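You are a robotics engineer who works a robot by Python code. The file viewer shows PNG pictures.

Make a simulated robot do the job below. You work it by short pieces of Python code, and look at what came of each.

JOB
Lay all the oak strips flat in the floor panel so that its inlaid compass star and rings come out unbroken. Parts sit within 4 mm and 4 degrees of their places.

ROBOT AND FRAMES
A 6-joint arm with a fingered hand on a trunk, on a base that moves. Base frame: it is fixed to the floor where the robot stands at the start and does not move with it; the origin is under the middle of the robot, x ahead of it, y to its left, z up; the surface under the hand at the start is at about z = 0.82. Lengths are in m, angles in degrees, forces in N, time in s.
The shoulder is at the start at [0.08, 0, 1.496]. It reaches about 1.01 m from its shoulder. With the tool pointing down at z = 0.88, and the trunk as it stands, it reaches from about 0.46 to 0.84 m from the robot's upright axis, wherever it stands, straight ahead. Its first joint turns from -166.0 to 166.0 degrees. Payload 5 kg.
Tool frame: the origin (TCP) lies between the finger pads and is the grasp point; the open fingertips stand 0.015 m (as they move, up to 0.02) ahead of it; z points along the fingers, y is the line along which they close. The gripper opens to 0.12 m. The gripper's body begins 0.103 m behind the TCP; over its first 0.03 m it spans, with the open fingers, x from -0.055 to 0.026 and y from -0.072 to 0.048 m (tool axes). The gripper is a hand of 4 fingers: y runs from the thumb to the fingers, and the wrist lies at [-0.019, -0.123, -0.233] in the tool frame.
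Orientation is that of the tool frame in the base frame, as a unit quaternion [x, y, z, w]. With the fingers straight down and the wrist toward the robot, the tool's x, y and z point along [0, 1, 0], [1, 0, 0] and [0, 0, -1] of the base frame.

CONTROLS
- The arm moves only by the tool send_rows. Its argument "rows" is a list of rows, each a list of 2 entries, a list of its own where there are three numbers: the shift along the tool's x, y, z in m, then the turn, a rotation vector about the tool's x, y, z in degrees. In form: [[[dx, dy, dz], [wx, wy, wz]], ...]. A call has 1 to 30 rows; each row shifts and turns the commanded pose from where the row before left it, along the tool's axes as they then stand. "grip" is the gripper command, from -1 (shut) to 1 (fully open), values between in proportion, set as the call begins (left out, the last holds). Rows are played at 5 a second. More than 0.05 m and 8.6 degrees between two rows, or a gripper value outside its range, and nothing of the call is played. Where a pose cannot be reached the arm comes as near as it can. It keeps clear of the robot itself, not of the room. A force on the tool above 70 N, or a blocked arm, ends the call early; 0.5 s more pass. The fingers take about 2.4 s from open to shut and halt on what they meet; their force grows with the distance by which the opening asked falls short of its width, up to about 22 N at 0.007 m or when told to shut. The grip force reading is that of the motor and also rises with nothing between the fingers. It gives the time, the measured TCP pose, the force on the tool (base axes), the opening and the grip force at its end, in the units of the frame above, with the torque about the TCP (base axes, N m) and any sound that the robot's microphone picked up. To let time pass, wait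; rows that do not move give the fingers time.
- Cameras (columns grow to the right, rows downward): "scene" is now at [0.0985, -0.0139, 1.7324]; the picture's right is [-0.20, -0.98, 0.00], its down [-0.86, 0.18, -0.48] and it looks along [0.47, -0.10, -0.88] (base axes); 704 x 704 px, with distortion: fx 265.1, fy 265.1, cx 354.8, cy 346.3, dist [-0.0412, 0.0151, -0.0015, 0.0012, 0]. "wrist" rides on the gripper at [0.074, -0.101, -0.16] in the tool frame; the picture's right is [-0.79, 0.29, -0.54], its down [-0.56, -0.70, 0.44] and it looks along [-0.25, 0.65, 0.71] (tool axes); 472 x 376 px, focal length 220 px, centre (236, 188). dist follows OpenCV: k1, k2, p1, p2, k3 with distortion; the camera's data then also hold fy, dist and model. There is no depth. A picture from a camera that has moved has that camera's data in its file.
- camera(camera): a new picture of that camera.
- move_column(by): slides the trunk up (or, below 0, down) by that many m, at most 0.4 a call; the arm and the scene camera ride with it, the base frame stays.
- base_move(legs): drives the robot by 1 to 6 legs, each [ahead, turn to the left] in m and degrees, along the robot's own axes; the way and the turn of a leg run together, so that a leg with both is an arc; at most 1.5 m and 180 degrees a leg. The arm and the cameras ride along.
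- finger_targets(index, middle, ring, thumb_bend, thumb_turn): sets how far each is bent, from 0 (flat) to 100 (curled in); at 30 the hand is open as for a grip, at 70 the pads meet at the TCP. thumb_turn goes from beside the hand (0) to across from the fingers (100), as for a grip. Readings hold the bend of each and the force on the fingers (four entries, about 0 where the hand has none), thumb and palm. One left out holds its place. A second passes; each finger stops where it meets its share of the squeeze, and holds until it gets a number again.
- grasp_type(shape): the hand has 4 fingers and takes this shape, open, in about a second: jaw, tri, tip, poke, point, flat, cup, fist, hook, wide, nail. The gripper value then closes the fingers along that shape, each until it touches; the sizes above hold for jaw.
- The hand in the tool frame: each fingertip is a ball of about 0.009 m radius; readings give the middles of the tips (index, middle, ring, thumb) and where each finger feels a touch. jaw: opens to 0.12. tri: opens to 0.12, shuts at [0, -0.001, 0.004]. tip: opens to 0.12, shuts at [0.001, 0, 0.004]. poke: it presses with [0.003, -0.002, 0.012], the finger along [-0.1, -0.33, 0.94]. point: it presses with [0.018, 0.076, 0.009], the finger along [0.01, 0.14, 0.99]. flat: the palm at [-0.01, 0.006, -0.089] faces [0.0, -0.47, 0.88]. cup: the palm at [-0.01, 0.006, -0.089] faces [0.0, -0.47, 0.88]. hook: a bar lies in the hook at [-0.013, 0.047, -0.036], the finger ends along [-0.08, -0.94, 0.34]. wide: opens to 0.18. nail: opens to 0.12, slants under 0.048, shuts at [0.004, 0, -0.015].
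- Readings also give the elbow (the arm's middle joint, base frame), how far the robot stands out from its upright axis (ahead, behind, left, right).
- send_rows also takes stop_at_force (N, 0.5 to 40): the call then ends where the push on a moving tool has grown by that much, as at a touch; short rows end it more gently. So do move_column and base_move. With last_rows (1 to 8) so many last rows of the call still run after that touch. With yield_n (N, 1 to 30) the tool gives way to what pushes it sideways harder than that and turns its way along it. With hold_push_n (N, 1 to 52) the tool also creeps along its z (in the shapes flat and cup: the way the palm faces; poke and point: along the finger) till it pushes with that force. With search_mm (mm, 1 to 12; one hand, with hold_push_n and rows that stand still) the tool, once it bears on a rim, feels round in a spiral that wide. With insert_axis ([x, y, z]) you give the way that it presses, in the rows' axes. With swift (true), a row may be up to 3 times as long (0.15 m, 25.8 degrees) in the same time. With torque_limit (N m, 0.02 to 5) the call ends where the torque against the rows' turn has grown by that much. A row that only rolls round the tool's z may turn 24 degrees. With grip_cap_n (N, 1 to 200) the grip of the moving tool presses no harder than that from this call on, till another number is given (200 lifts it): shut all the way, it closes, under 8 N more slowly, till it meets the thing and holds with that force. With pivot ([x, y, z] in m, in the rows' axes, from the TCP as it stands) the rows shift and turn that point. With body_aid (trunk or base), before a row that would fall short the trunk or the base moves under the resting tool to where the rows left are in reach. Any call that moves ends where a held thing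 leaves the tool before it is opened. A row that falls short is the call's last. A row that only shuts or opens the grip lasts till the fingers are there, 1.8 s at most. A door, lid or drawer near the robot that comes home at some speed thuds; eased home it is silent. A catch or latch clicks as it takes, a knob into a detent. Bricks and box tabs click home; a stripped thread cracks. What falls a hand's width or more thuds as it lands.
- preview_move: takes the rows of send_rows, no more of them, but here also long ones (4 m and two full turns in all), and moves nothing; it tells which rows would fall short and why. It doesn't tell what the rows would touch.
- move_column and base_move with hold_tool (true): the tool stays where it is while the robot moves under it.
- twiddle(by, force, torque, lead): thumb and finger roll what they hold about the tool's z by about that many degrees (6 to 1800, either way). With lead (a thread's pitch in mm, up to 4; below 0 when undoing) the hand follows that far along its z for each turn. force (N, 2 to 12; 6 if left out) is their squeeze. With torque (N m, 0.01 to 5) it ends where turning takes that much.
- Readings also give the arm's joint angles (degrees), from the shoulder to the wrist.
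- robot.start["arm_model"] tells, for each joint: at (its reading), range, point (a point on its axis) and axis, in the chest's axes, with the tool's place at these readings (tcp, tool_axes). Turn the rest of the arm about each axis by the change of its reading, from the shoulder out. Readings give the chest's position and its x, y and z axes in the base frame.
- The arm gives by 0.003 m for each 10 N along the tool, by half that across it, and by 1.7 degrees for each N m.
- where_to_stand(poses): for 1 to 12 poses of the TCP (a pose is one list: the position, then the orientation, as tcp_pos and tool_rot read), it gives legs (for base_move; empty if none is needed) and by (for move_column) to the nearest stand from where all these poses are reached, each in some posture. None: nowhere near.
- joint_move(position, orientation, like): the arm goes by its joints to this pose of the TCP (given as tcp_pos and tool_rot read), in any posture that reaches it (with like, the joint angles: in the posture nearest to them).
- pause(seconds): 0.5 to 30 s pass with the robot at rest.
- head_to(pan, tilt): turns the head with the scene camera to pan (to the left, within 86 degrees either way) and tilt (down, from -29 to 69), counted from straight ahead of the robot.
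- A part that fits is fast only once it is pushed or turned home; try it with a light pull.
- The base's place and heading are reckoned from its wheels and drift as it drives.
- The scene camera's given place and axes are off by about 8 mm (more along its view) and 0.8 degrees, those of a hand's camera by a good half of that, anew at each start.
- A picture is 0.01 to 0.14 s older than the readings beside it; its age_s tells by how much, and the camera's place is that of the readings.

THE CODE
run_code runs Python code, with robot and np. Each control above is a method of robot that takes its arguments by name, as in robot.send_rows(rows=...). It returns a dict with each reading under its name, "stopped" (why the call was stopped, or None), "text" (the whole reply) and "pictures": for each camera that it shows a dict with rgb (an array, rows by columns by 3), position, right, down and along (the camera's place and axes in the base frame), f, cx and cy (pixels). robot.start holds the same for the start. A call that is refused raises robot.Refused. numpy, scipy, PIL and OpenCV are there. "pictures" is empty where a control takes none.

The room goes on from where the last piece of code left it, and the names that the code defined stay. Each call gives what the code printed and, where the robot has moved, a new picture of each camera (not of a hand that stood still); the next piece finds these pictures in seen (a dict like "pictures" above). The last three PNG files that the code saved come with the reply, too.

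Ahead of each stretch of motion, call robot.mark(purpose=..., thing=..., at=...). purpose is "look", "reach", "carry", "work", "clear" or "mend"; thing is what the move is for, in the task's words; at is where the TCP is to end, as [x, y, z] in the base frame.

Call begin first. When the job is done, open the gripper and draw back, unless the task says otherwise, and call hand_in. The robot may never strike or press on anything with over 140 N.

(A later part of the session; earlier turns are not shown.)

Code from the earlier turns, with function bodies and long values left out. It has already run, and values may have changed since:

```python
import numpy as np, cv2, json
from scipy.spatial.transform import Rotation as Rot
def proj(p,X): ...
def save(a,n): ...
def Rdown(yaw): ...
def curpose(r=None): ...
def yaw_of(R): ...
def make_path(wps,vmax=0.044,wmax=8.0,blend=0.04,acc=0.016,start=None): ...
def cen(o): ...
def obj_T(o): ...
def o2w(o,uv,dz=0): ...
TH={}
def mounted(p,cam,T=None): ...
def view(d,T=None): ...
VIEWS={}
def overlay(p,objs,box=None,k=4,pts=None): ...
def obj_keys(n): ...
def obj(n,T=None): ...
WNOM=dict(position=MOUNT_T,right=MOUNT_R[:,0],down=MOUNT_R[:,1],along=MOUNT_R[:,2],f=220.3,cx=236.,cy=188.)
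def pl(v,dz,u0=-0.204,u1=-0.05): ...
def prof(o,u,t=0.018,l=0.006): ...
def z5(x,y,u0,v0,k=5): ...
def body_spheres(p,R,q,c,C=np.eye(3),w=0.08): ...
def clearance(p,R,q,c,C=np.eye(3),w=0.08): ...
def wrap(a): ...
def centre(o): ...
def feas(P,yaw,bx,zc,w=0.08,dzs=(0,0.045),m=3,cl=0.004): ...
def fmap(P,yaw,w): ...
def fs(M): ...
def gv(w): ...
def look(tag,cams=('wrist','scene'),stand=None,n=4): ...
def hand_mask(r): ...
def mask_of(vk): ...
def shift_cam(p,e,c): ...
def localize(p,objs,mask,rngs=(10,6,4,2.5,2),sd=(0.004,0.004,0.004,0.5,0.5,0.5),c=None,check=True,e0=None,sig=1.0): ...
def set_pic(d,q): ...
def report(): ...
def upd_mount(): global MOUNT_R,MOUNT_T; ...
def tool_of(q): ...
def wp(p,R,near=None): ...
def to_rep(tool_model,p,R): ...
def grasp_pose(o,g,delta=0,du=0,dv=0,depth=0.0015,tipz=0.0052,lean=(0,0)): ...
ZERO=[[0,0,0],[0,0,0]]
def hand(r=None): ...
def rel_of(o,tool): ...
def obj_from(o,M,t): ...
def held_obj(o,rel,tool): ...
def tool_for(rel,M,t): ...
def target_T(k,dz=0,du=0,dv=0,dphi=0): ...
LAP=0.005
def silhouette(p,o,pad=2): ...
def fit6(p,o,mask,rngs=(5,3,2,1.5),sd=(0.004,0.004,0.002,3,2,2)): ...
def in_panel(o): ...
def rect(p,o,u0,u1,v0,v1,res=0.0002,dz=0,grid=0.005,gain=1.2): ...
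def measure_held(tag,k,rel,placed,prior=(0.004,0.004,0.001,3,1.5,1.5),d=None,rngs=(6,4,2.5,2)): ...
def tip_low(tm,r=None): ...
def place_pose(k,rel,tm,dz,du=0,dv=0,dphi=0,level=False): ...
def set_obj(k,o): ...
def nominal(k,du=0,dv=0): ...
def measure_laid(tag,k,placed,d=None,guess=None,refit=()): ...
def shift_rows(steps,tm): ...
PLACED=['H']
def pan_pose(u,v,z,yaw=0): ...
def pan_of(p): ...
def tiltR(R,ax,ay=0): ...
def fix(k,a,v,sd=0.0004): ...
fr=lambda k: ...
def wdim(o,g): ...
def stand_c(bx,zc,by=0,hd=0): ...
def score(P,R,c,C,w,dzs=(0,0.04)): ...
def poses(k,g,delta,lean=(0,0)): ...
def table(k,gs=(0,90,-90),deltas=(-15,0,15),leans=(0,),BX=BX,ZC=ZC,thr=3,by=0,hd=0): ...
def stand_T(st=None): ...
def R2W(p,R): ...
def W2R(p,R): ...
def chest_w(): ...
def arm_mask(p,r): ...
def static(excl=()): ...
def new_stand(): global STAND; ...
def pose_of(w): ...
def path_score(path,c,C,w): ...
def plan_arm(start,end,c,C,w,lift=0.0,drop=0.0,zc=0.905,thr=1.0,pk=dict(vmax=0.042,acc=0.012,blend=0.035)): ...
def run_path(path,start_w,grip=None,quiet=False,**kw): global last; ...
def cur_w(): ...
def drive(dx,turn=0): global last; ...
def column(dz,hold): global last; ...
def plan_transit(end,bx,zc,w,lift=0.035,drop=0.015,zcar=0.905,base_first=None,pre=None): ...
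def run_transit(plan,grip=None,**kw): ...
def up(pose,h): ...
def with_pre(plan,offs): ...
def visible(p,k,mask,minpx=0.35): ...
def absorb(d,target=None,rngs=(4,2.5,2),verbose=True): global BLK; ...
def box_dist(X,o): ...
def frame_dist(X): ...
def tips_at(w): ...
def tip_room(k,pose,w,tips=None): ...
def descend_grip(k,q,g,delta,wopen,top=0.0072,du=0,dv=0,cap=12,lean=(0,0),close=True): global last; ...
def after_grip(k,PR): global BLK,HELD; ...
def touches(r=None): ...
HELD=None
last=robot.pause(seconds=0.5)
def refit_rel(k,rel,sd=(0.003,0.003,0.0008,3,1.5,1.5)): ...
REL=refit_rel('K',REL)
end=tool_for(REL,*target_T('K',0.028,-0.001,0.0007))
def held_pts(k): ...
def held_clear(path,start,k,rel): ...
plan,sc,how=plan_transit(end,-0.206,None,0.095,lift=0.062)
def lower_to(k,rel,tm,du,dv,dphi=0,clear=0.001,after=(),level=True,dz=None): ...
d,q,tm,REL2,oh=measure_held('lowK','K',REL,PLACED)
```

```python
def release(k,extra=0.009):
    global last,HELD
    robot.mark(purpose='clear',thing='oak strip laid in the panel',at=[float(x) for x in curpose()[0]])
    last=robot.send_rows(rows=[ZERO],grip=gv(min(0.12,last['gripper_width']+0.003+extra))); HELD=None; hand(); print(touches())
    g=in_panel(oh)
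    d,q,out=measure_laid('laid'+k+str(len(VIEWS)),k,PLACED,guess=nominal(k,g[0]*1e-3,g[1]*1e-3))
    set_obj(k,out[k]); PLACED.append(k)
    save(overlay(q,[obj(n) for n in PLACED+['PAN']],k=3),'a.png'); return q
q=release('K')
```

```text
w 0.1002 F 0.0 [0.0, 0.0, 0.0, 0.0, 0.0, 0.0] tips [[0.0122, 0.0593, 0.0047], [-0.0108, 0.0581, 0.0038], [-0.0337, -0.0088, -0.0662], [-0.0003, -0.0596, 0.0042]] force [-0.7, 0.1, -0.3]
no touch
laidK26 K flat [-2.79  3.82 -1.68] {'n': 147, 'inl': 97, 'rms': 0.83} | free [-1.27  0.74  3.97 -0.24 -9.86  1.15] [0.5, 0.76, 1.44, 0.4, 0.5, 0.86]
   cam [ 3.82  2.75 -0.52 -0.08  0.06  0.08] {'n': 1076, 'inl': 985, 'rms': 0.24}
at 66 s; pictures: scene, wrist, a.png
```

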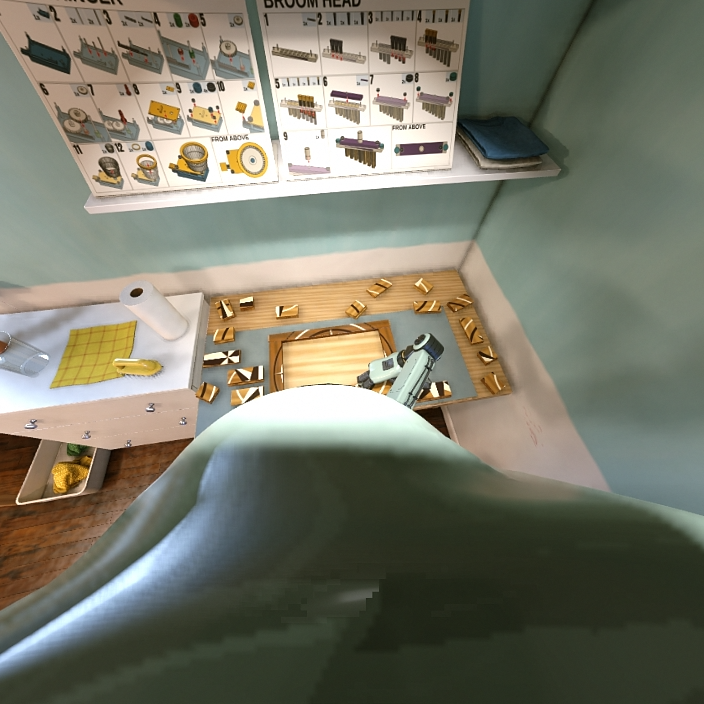

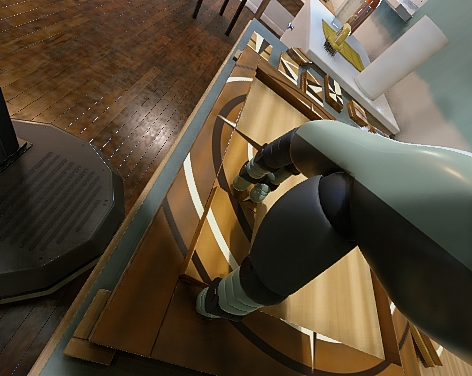

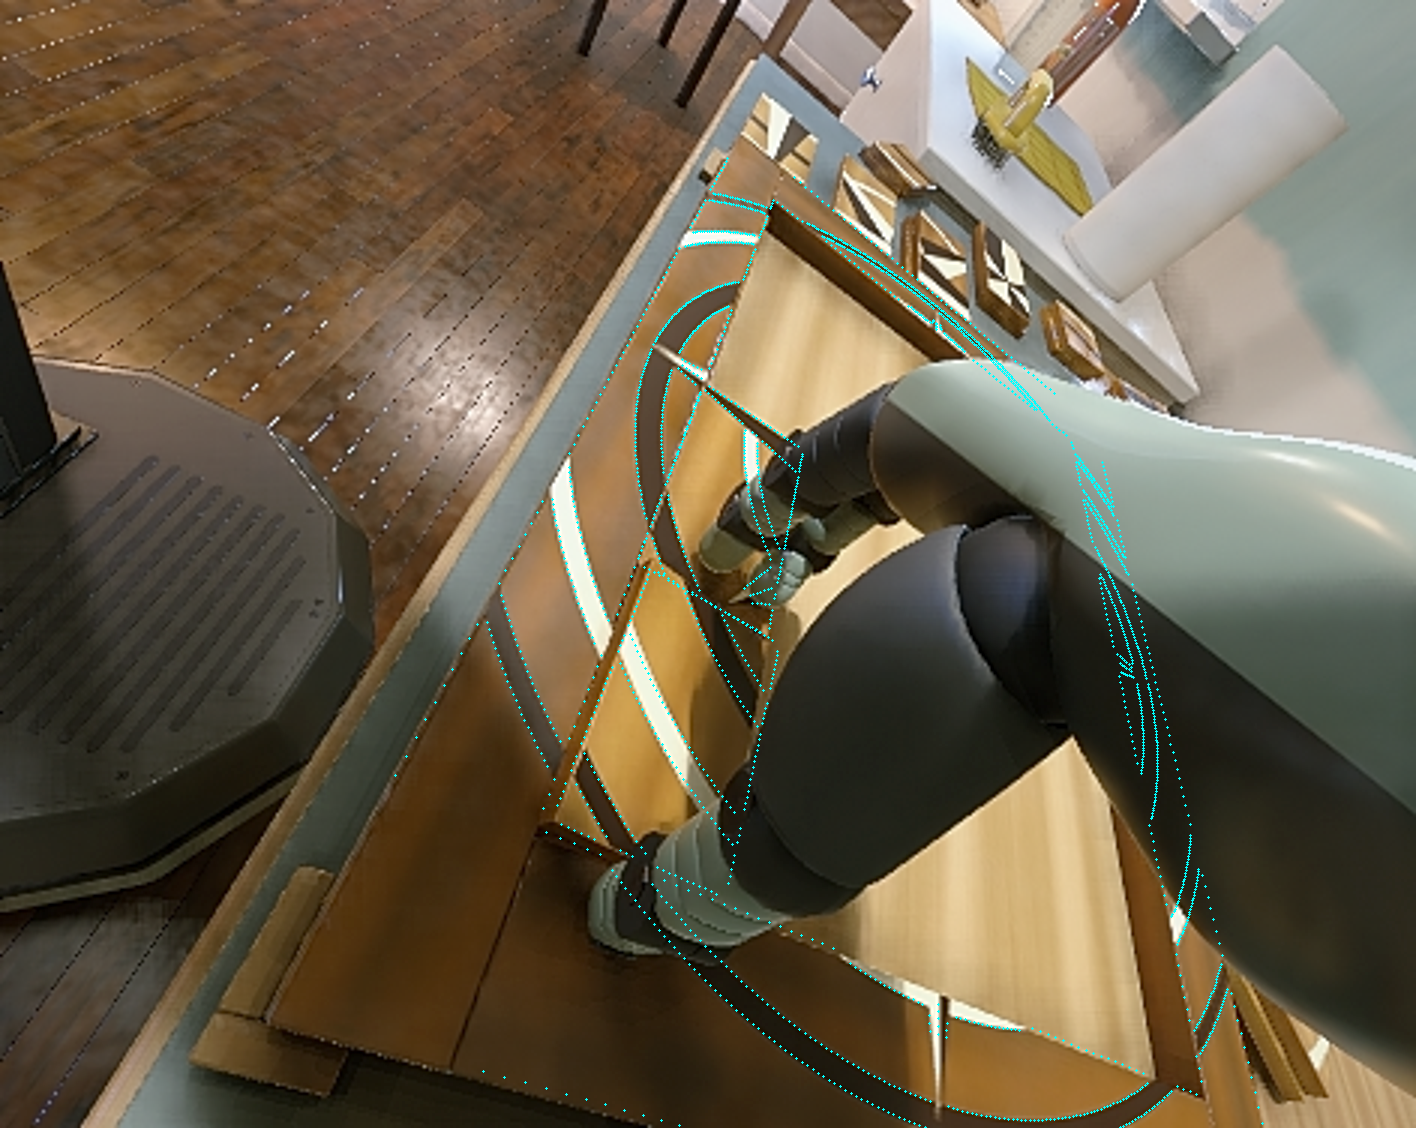

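```python
def fit_tilted(q,k,guess=None):
    o=dict(guess or obj(k)); best=None
    for tl,dz in(((-9,0),0.004),((0,0),0),((9,0),0.004),((0,6),0.005),((0,-6),0.005)):
        g=dict(o); g['tilt']=tl; g['z']=TH[('PAN','z')]+dz
        o6,i=fit6(q,g,hand_mask(last),rngs=(6,4,2.5,1.5),sd=(0.004,0.004,0.0015,3,4,4))
        if best is None or i['inl']>best[1]['inl']: best=(o6,i)
    return best
o6,i3=fit_tilted(q,'K',nominal('K',-0.001,0.001)); print(in_panel(o6),i3)
def pan_R(yaw): return Rdown(TH[('PAN','phi')]+yaw)
def tool_at_tip(tip,u,v,z,R):
    Mp,tp=obj_T(obj('PAN')); return tp+Mp@np.array([u,v,z])-R@np.array(tip),R
def path_check(path,w=0.06):
    c,C=chest_w(); return path_score(path,c,C,w).min().round(1)
tm=tool_of(q); edge=pan_of(o2w(o6,np.array([cen(o6)[0],o6['v0']]))); print(edge)
R=pan_R(72); tip=tips_at(0.02)[1]; zb=0.0115
vc=edge[1]-np.sqrt(0.0088**2-max(zb-edge[2],0)**2)
A_=tool_at_tip(tip,edge[0],vc-0.005,zb+0.012,R); B_=tool_at_tip(tip,edge[0],vc-0.005,zb,R); C_=tool_at_tip(tip,edge[0],vc+0.0022,zb,R)
y=yaw_of(tm[1]); p1=make_path([wp(tm[0]+[0,0,0.014],tm[1],y),wp(*A_,y),wp(*B_,y)],start=tm,vmax=0.02,acc=0.006,blend=0.006); p2=make_path([wp(*C_,y)],start=B_,vmax=0.002,acc=0.002)
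print(len(p1),path_check(p1+p2),[pan_of(B_[1]@t+B_[0]).round(4) for t in tips_at(0.02)])
```

```text
[-1.26  0.73  3.99 -0.23 -9.88  1.15] {'n': 169, 'inl': 167, 'rms': 0.18, 'sd': [0.49, 0.74, 1.41, 0.4, 0.51, 0.84]}
[ 0.15375416 -0.14110738  0.00880897]
8 4.0 [array([ 0.1469, -0.1757,  0.0115]), array([ 0.1538, -0.1545,  0.0115]), array([ 0.1878, -0.1774,  0.0115])]
at 66 s; pictures: none, as the robot has not moved
```

```python
robot.mark(purpose='mend',thing='oak strip caught on the ledge',at=[float(x) for x in C_[0]])
run_path(p1[:2],tm,quiet=True)
pp=make_path([wp(*A_,y),wp(*B_,y)],start=p1[1],vmax=0.009,acc=0.005,blend=0.006); print(len(pp))
run_path(pp,p1[1],grip=gv(0.02),quiet=True); hand()
run_path(p2,B_,stop_at_force=3); print(touches())
d,q,out=measure_laid('mendK','K',['H'],guess=nominal('K',-0.001,0.001)); print(pan_of(tool_of(q)[0])-pan_of(C_[0]))
save(overlay(q,[out['K'],obj('H'),obj('PAN')],k=3),'a.png')
```

```text
10
w 0.0199 F 0.0 [0.0, 0.0, 0.0, 0.0, 0.0, 0.0] tips [[0.0116, 0.0186, 0.0053], [-0.0107, 0.0193, 0.0041], [-0.0333, -0.008, -0.0647], [-0.0001, -0.0201, 0.0043]] force [0.8, -1.5, 1.2]
{'t': 70.9, 'stopped': None, 'tcp_pos': [0.1544, -0.1965, 0.8773], 'wrist_force': [-0.2, -0.3, 1.2], 'gripper_width': 0.0199, 'grasp_force': 0.0, 'joint angles': [51.7, 4.0, 0.0, 85.9, 32.3, -108.6, -117.1], 'robot x, y, heading': [-0.2015, -0.0037, 0.2], 'chest position': [-0.1996, -0.0013, 1.5536]} yaw 70.89
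    ['touch: [-, [-0.0188, 0.0207, 0.0083], -, -]', "joints allow a turn about the tool's z of: [90.0, -20.0]"]
touch: [-, [-0.0188, 0.0207, 0.0083], -, -]
mendK K flat [-1.  1.  0.] {'n': 0, 'rms': 9} | free [-1.  1.  0.  0.  0.  0.] None
   cam [ 4.26  1.46 -1.86 -0.1  -0.1   0.01] {'n': 978, 'inl': 877, 'rms': 0.28}
[ 1.14112429e-05 -3.77979025e-04 -4.52147314e-04]
at 71 s; pictures: scene, wrist, a.png
```

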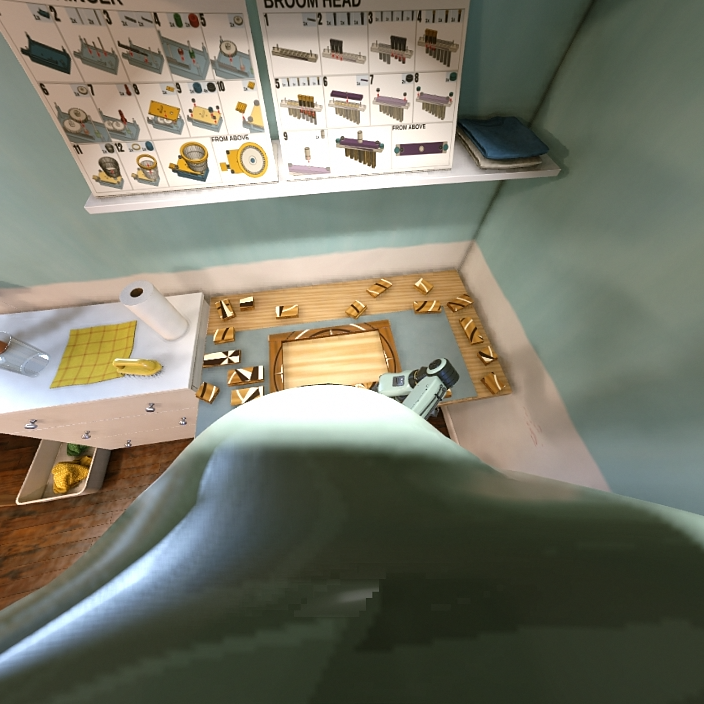

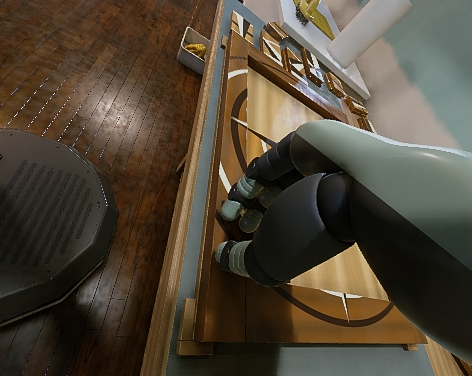

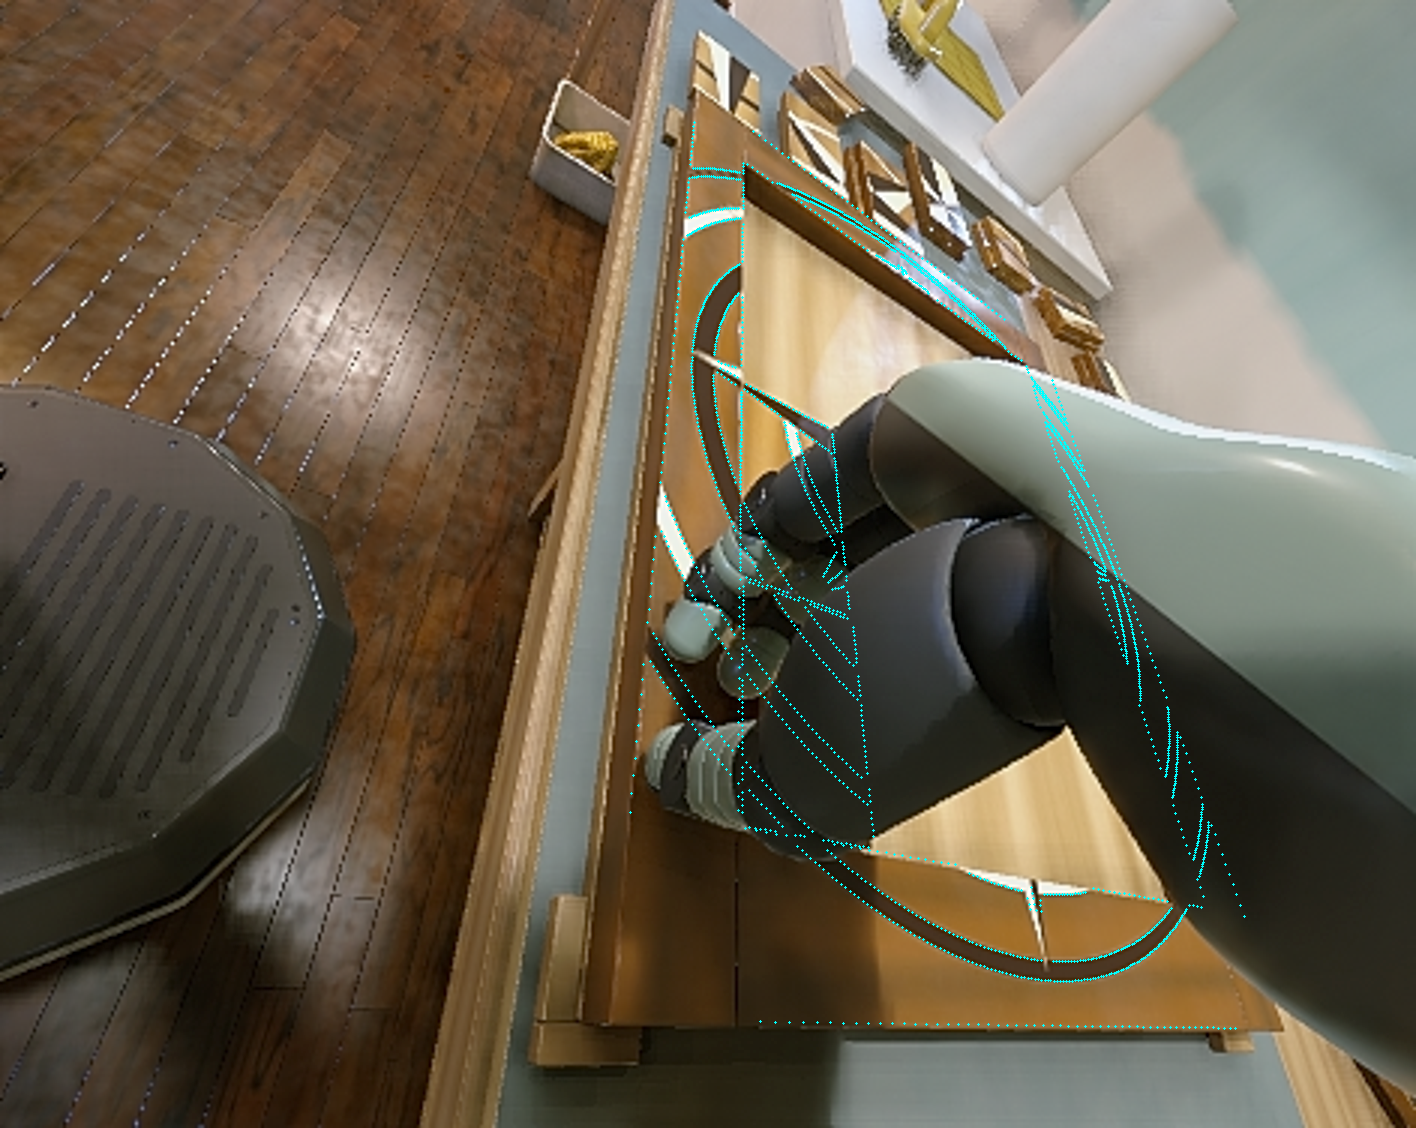

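```python
tm=tool_of(q)
for i in range(3):
    last=robot.send_rows(rows=shift_rows([[0,0.0013,0]],tm),stop_at_force=3); print(last['stopped'],last['tcp_pos'],touches(),last['finger forces'])
    if touches()=='no touch': break
```

```text
None [0.156, -0.1978, 0.8785] no touch [0.0, 0.2, 0.0, 0.1, 0.0, 0.0]
at 71 s; pictures: scene, wrist
```

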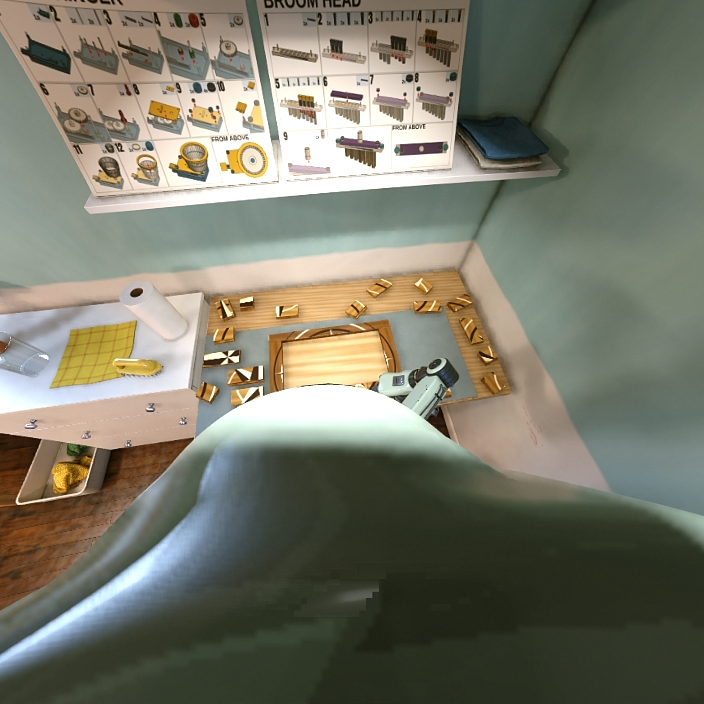

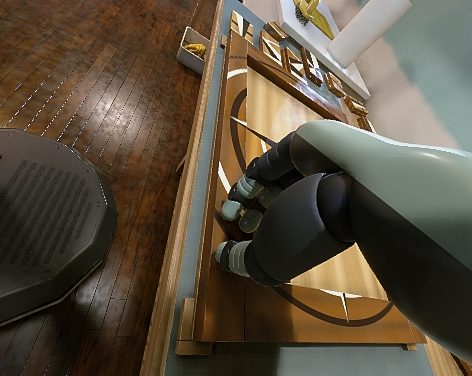

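```python
tm=(tm[0]+obj_T(obj('PAN'))[0]@[0,0.0013,0],tm[1]); R=pan_R(72); tip=tips_at(0.02)[0]
A_=tool_at_tip(tip,0.152,-0.0861+0.003+0.009+0.007,0.022,R); y=yaw_of(tm[1])
p1=make_path([wp(tm[0]+[0,0,0.014],tm[1],y),wp(A_[0]+[0,0,0.004],A_[1],y),wp(*A_,y)],start=tm,vmax=0.025,acc=0.007,blend=0.008); print(path_check(p1))
robot.mark(purpose='work',thing='oak strip: push it home',at=[float(x) for x in A_[0]])
run_path(p1,tm)
d,q,out=measure_laid('mendK2','K',['H'],guess=nominal('K',-0.001,0.001))
save(overlay(q,[out['K'],obj('H'),obj('PAN')],k=3),'a.png')
```

```text
5.2
{'t': 73.3, 'stopped': None, 'tcp_pos': [0.2565, -0.2035, 0.8876], 'wrist_force': [0.1, 0.0, 0.4], 'gripper_width': 0.0199, 'grasp_force': 0.1, 'joint angles': [42.7, 15.0, 0.0, 73.1, 34.3, -102.2, -110.2], 'robot x, y, heading': [-0.2015, -0.0037, 0.2], 'chest position': [-0.1994, -0.0014, 1.5535]} yaw 70.89
    ["joints allow a turn about the tool's z of: [230.0, -50.0]"]
mendK2 K flat [-3.27  3.22 -4.16] {'n': 217, 'inl': 152, 'rms': 0.74} | free [-0.84  1.82  4.64 -0.24 -9.17  0.52] [0.19, 0.3, 0.69, 0.21, 0.4, 0.39]
   cam [ 4.62  2.25 -0.55 -0.01 -0.04  0.  ] {'n': 1403, 'inl': 1262, 'rms': 0.26}
at 73 s; pictures: scene, wrist, a.png
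```

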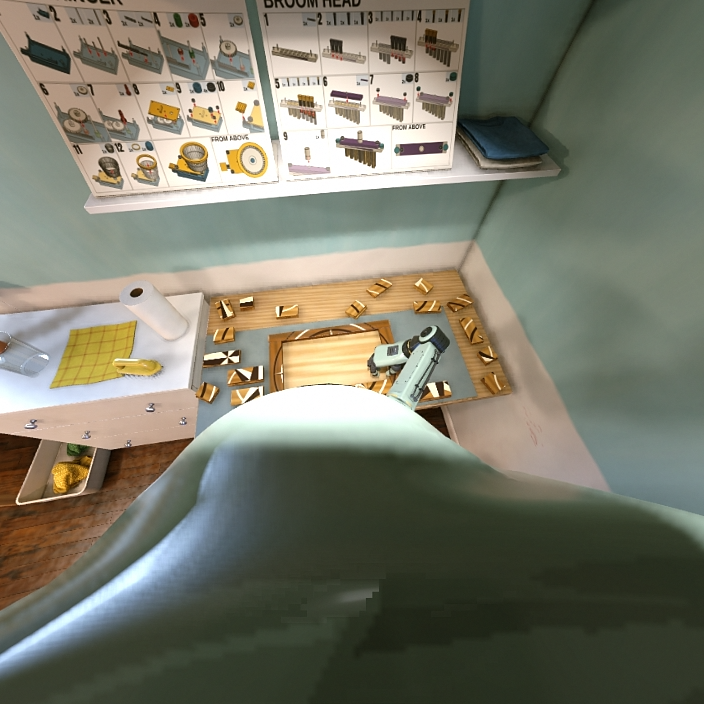

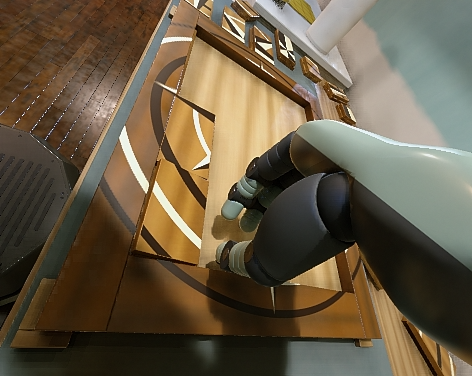

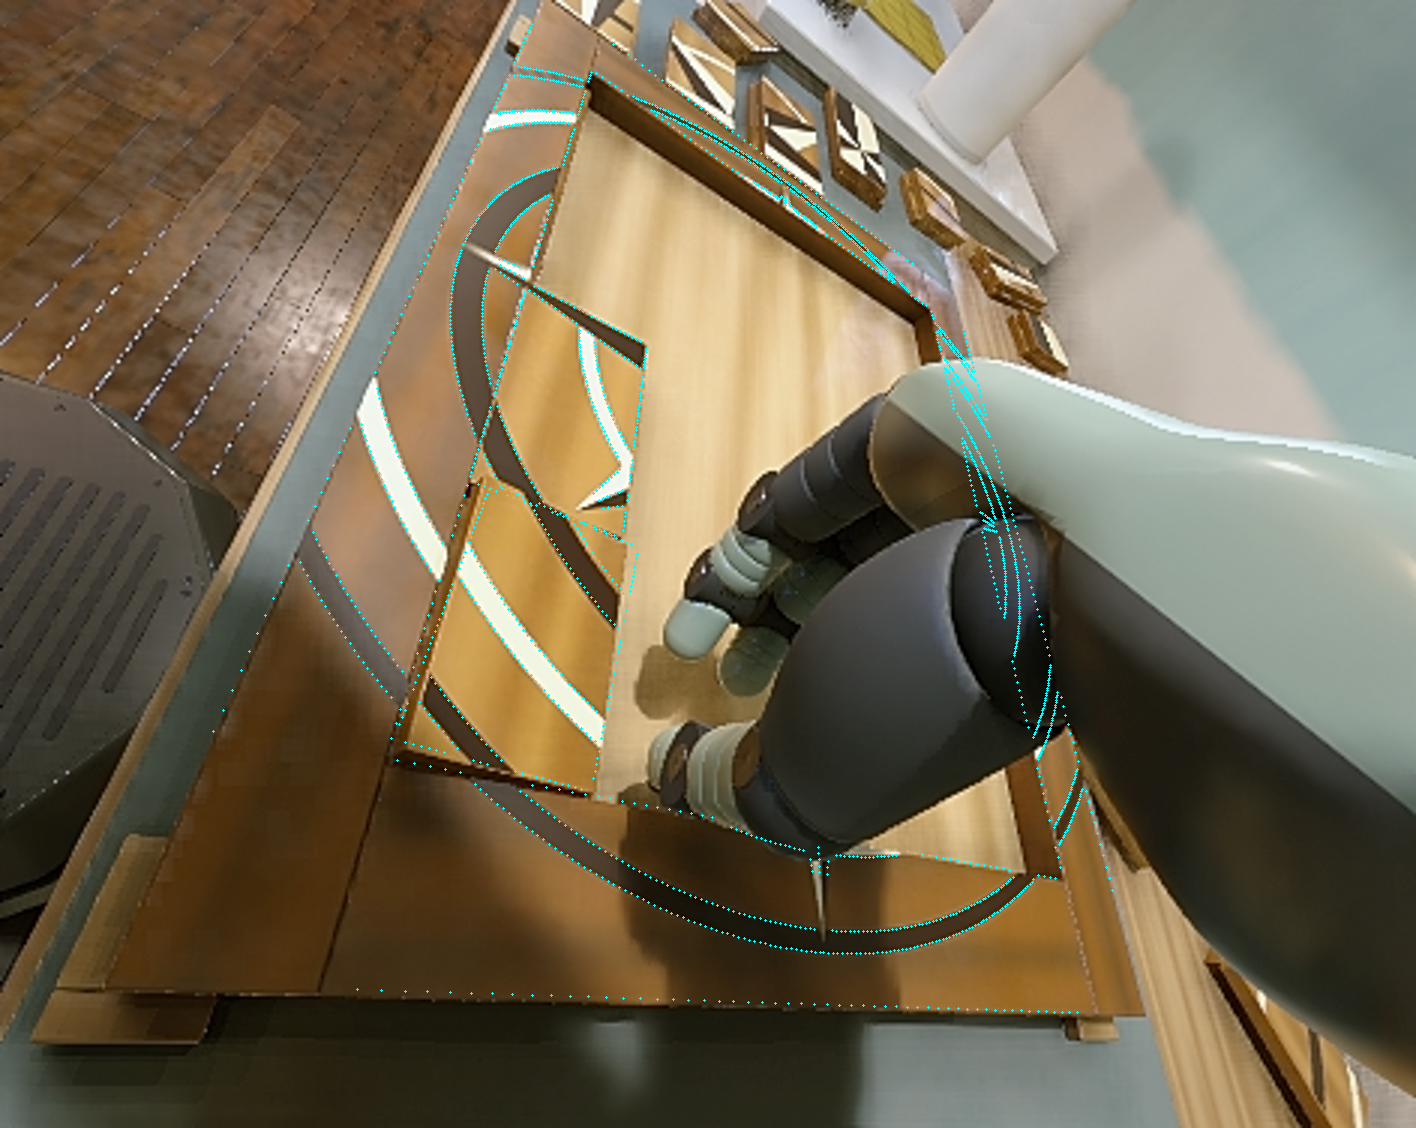

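```python
print('tips predicted',proj(mounted(WNOM,'wrist'),last['fingertips']).round(1))
save(overlay(q,[],box=(200,290,180,280),k=10,pts=proj(mounted(WNOM,'wrist'),last['fingertips'])),'b.png')
o6,i3=fit_tilted(q,'K',nominal('K',-0.001,0.002)); tm=tool_of(q); edge=pan_of(o2w(o6,np.array([cen(o6)[0],o6['v0']]))); print(in_panel(o6),edge)
R=pan_R(72); tip=tips_at(0.02)[1]; zb=0.0112; vc=edge[1]-np.sqrt(0.0088**2-max(zb-edge[2],0)**2)
A_=tool_at_tip(tip,edge[0],vc-0.004,zb+0.012,R); B_=tool_at_tip(tip,edge[0],vc-0.004,zb,R); C_=tool_at_tip(tip,edge[0],vc+0.0042,zb,R); y=yaw_of(tm[1])
p1=make_path([wp(*A_,y),wp(*B_,y)],start=tm,vmax=0.025,acc=0.006,blend=0.005); p2=make_path([wp(*C_,y)],start=B_,vmax=0.002,acc=0.002)
robot.mark(purpose='mend',thing='oak strip caught on the ledge',at=[float(x) for x in C_[0]])
run_path(p1,tm,quiet=True); run_path(p2,B_,stop_at_force=3); print(touches(),last['finger forces'])
```

```text
tips predicted [[229.4 212.3]
 [248.4 223.3]
 [320.3 239.3]
 [227.1 254.2]]
[-0.84  1.83  4.62 -0.25 -9.17  0.5 ] [ 0.15413227 -0.14006685  0.00909107]
{'t': 77.1, 'stopped': None, 'tcp_pos': [0.1575, -0.198, 0.8777], 'wrist_force': [-0.1, 0.1, 0.0], 'gripper_width': 0.0199, 'grasp_force': 0.0, 'joint angles': [51.8, 4.6, 0.0, 85.0, 32.8, -108.6, -116.4], 'robot x, y, heading': [-0.2015, -0.0037, 0.2], 'chest position': [-0.1994, -0.0013, 1.5535]} yaw 70.30
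    ["joints allow a turn about the tool's z of: [90.0, -20.0]"]
no touch [0.0, 0.0, 0.0, 0.0, 0.0, 0.0]
at 77 s; pictures: scene, wrist, b.png
```

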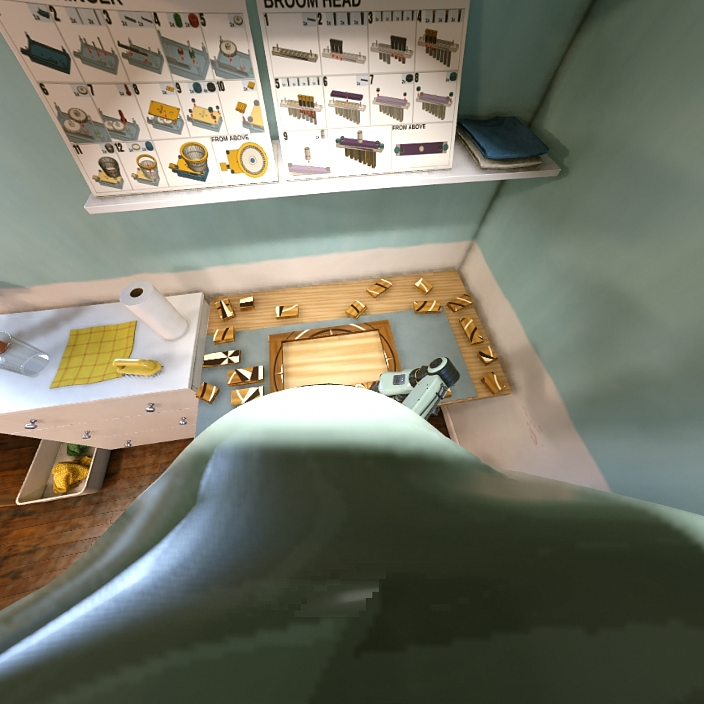

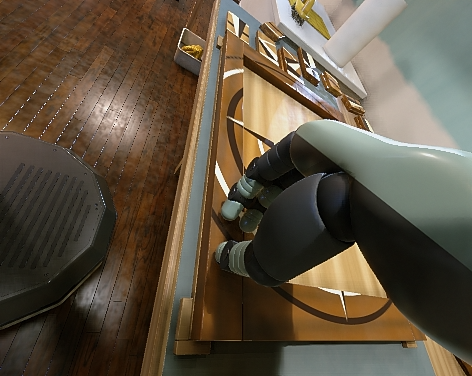

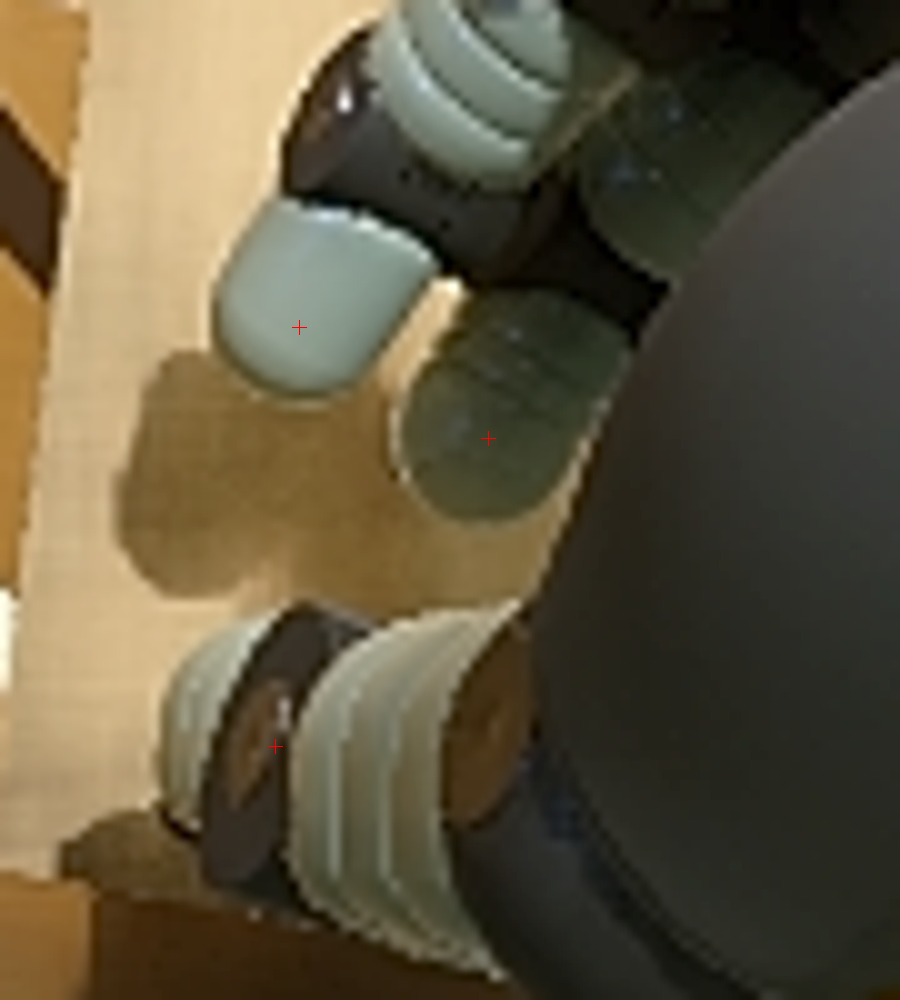

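```python
tm=C_; R=pan_R(72); tip=tips_at(0.02)[0]
A_=tool_at_tip(tip,0.150,-0.0861+0.003+0.009+0.006,0.020,R); y=yaw_of(tm[1])
p1=make_path([wp(tm[0]+[0,0,0.012],tm[1],y),wp(A_[0]+[0,0,0.004],A_[1],y),wp(*A_,y)],start=tm,vmax=0.025,acc=0.007,blend=0.008)
robot.mark(purpose='work',thing='oak strip: push it home',at=[float(x) for x in A_[0]])
run_path(p1,tm)
d,q,out=measure_laid('mendK3','K',['H'],guess=nominal('K',-0.001,0.002),refit=['H'])
save(overlay(q,[out['K'],out['H'],obj('PAN')],k=3),'a.png')
```

```text
{'t': 79.1, 'stopped': None, 'tcp_pos': [0.2548, -0.2047, 0.8872], 'wrist_force': [0.7, -0.3, 0.5], 'gripper_width': 0.0199, 'grasp_force': 0.0, 'joint angles': [43.1, 15.1, 0.0, 72.6, 34.6, -102.2, -110.0], 'robot x, y, heading': [-0.2015, -0.0037, 0.2], 'chest position': [-0.1996, -0.0013, 1.5536]} yaw 70.30
    ["joints allow a turn about the tool's z of: [230.0, -50.0]"]
mendK3 K flat [-0.07  1.89  0.08] {'n': 250, 'inl': 246, 'rms': 0.19} | free [-0.13  1.94 -0.15 -0.06  0.76 -0.05] [0.21, 0.44, 0.93, 0.22, 0.57, 0.48]
mendK3 H flat [-1.51 -0.66  0.53] {'n': 276, 'inl': 244, 'rms': 0.27} | free [-0.7  -0.94  0.88  0.52 -0.29 -0.26] [0.33, 0.9, 0.99, 0.23, 0.38, 0.35]
   cam [ 4.93  2.19 -0.58 -0.07 -0.1   0.13] {'n': 1144, 'inl': 1062, 'rms': 0.26}
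at 79 s; pictures: scene, wrist, a.png
```

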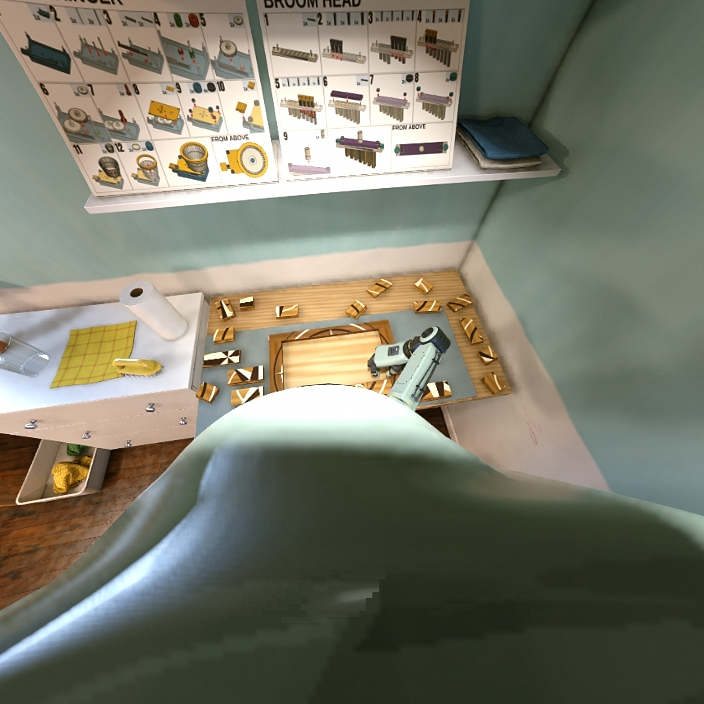

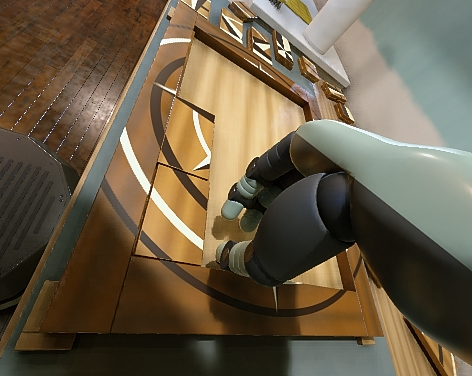

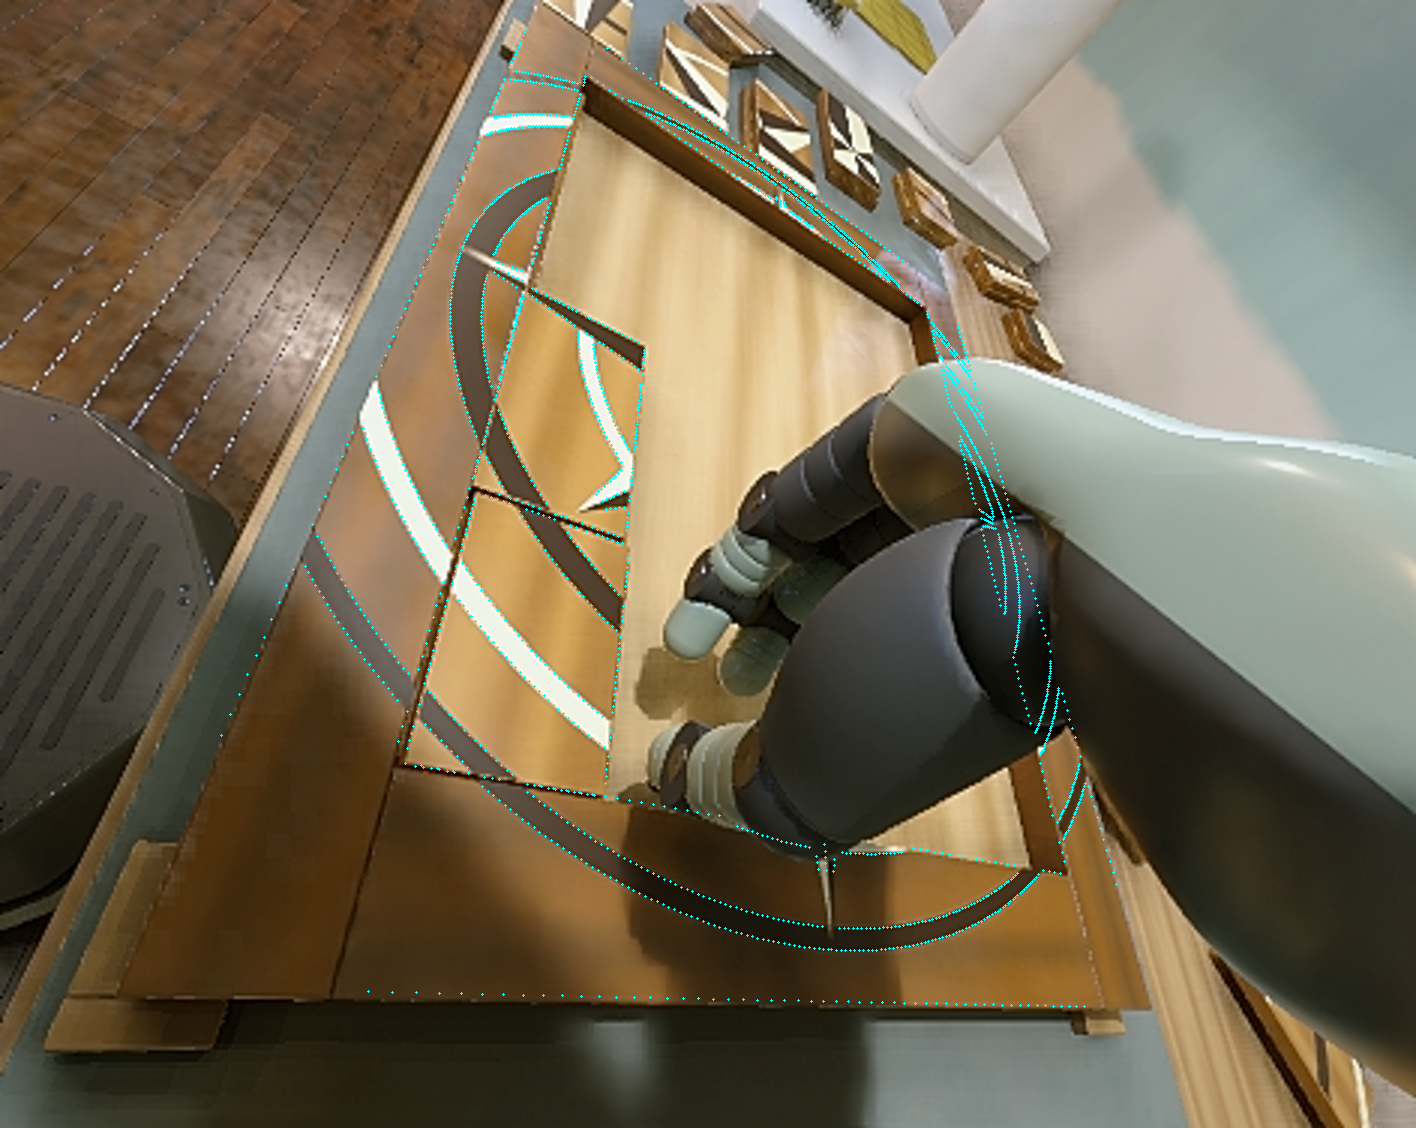

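```python
set_obj('K',out['K']); set_obj('H',out['H']); tm=tool_of(q); y=yaw_of(tm[1]); R=pan_R(72); tip=tips_at(0.02)[0]
ve=-0.0861+0.0019; zb=0.0025; rr=np.sqrt(0.0088**2-zb**2)
B_=tool_at_tip(tip,0.142,ve+rr+0.004,zb,R); C_=tool_at_tip(tip,0.142,ve+rr-0.0042,zb,R)
p1=make_path([wp(B_[0]+[0,0,0.011],R,y),wp(*B_,y),wp(*C_,y)],start=tm,vmax=0.005,acc=0.004,blend=0.002)
run_path(p1,tm,stop_at_force=3); print(touches(),last['finger forces'])
d,q,out=measure_laid('pushK','K',['H'],guess=obj('K'),refit=['H']); set_obj('K',out['K'])
tm=tool_of(q); y=yaw_of(tm[1]); R=pan_R(80); tip=tips_at(0.02)[2]
# thumb's back against the left end of the middle strip
ue=0.0029-0.0015
A_=tool_at_tip(tip,ue-0.020,-0.114,0.020,R); B_=tool_at_tip(tip,ue-0.020,-0.114,0.002,R)
Mp=obj_T(obj('PAN'))[0]
p1=make_path([wp(tm[0]+Mp@[0,0.003,0.001],tm[1],y),wp(tm[0]+Mp@[0,0.003,0.022],tm[1],y),wp(A_[0]+[0,0,0.004],R,y),wp(*B_,y)],start=tm,vmax=0.03,acc=0.005,blend=0.008); print(len(p1),path_check(p1))
if path_check(p1)>1:
    robot.mark(purpose='work',thing='oak strip: close the joint',at=[float(x) for x in B_[0]+Mp@[0.012,0,0]])
    run_path(p1,tm); print(touches())
    d,q,out=measure_laid('leftH','H',['K'],guess=obj('H')); print(pan_of(tool_of(q)[0])-pan_of(B_[0]))
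    save(overlay(q,[out['H'],obj('PAN')],k=3),'a.png')
```

```text
{'t': 81.4, 'stopped': "stopped in row 8: the force on the tool changed by as much as was asked; the commanded pose now lies on the row's line, as far along as the tool got", 'tcp_pos': [0.2465, -0.1943, 0.8693], 'wrist_force': [1.8, 0.1, 1.0], 'gripper_width': 0.0215, 'grasp_force': 0.0, 'joint angles': [42.8, 13.2, 0.0, 72.5, 34.1, -100.1, -111.8], 'robot x, y, heading': [-0.2015, -0.0037, 0.2], 'chest position': [-0.1991, -0.0013, 1.5535]} yaw 71.00
    ['touch: [[0.0181, 0.0164, 0.0097], -, -, [0.007, -0.0221, 0.0094]]', "joints allow a turn about the tool's z of: [240.0, -70.0]", "stopped in row 8: the force on the tool changed by as much as was asked; the commanded pose now lies on the row's line, as far along as the tool got"]
touch: [[0.0181, 0.0164, 0.0097], -, -, [0.007, -0.0221, 0.0094]] [0.4, 0.0, 0.0, 0.0, 1.7, 0.0]
pushK K flat [-0.85 -0.46  0.03] {'n': 227, 'inl': 219, 'rms': 0.28} | free [-1.33 -0.11 -1.1   0.08  0.48  0.61] [0.22, 0.28, 0.66, 0.22, 0.45, 0.42]
pushK H flat [-1.74 -0.84  0.48] {'n': 276, 'inl': 259, 'rms': 0.23} | free [-2.12 -0.67 -0.4   0.49 -0.11  0.12] [0.35, 0.75, 0.81, 0.21, 0.33, 0.3]
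   cam [ 2.93  2.17  0.09 -0.02 -0.08 -0.02] {'n': 1075, 'inl': 983, 'rms': 0.26}
15 12.0
{'t': 84.7, 'stopped': None, 'tcp_pos': [0.2143, 0.0113, 0.8678], 'wrist_force': [-0.3, -0.4, 0.9], 'gripper_width': 0.0186, 'grasp_force': 0.1, 'joint angles': [19.2, -4.1, 0.0, 93.2, 36.5, -94.1, -96.5], 'robot x, y, heading': [-0.2015, -0.0037, 0.2], 'chest position': [-0.1995, -0.0012, 1.5536]} yaw 78.75
    ["joints allow a turn about the tool's z of: [40.0, -50.0]"]
no touch
leftH H flat [-1.49 -0.89 -0.01] {'n': 140, 'inl': 139, 'rms': 0.19} | free [-1.45 -0.87  0.2   0.23 -1.12  0.02] [0.58, 0.34, 1.46, 0.32, 0.89, 0.62]
   cam [ 2.93  2.04 -1.36  0.05 -0.21  0.12] {'n': 508, 'inl': 469, 'rms': 0.23}
[-0.00117821 -0.00055845 -0.00069922]
at 85 s; pictures: scene, wrist, a.png
```

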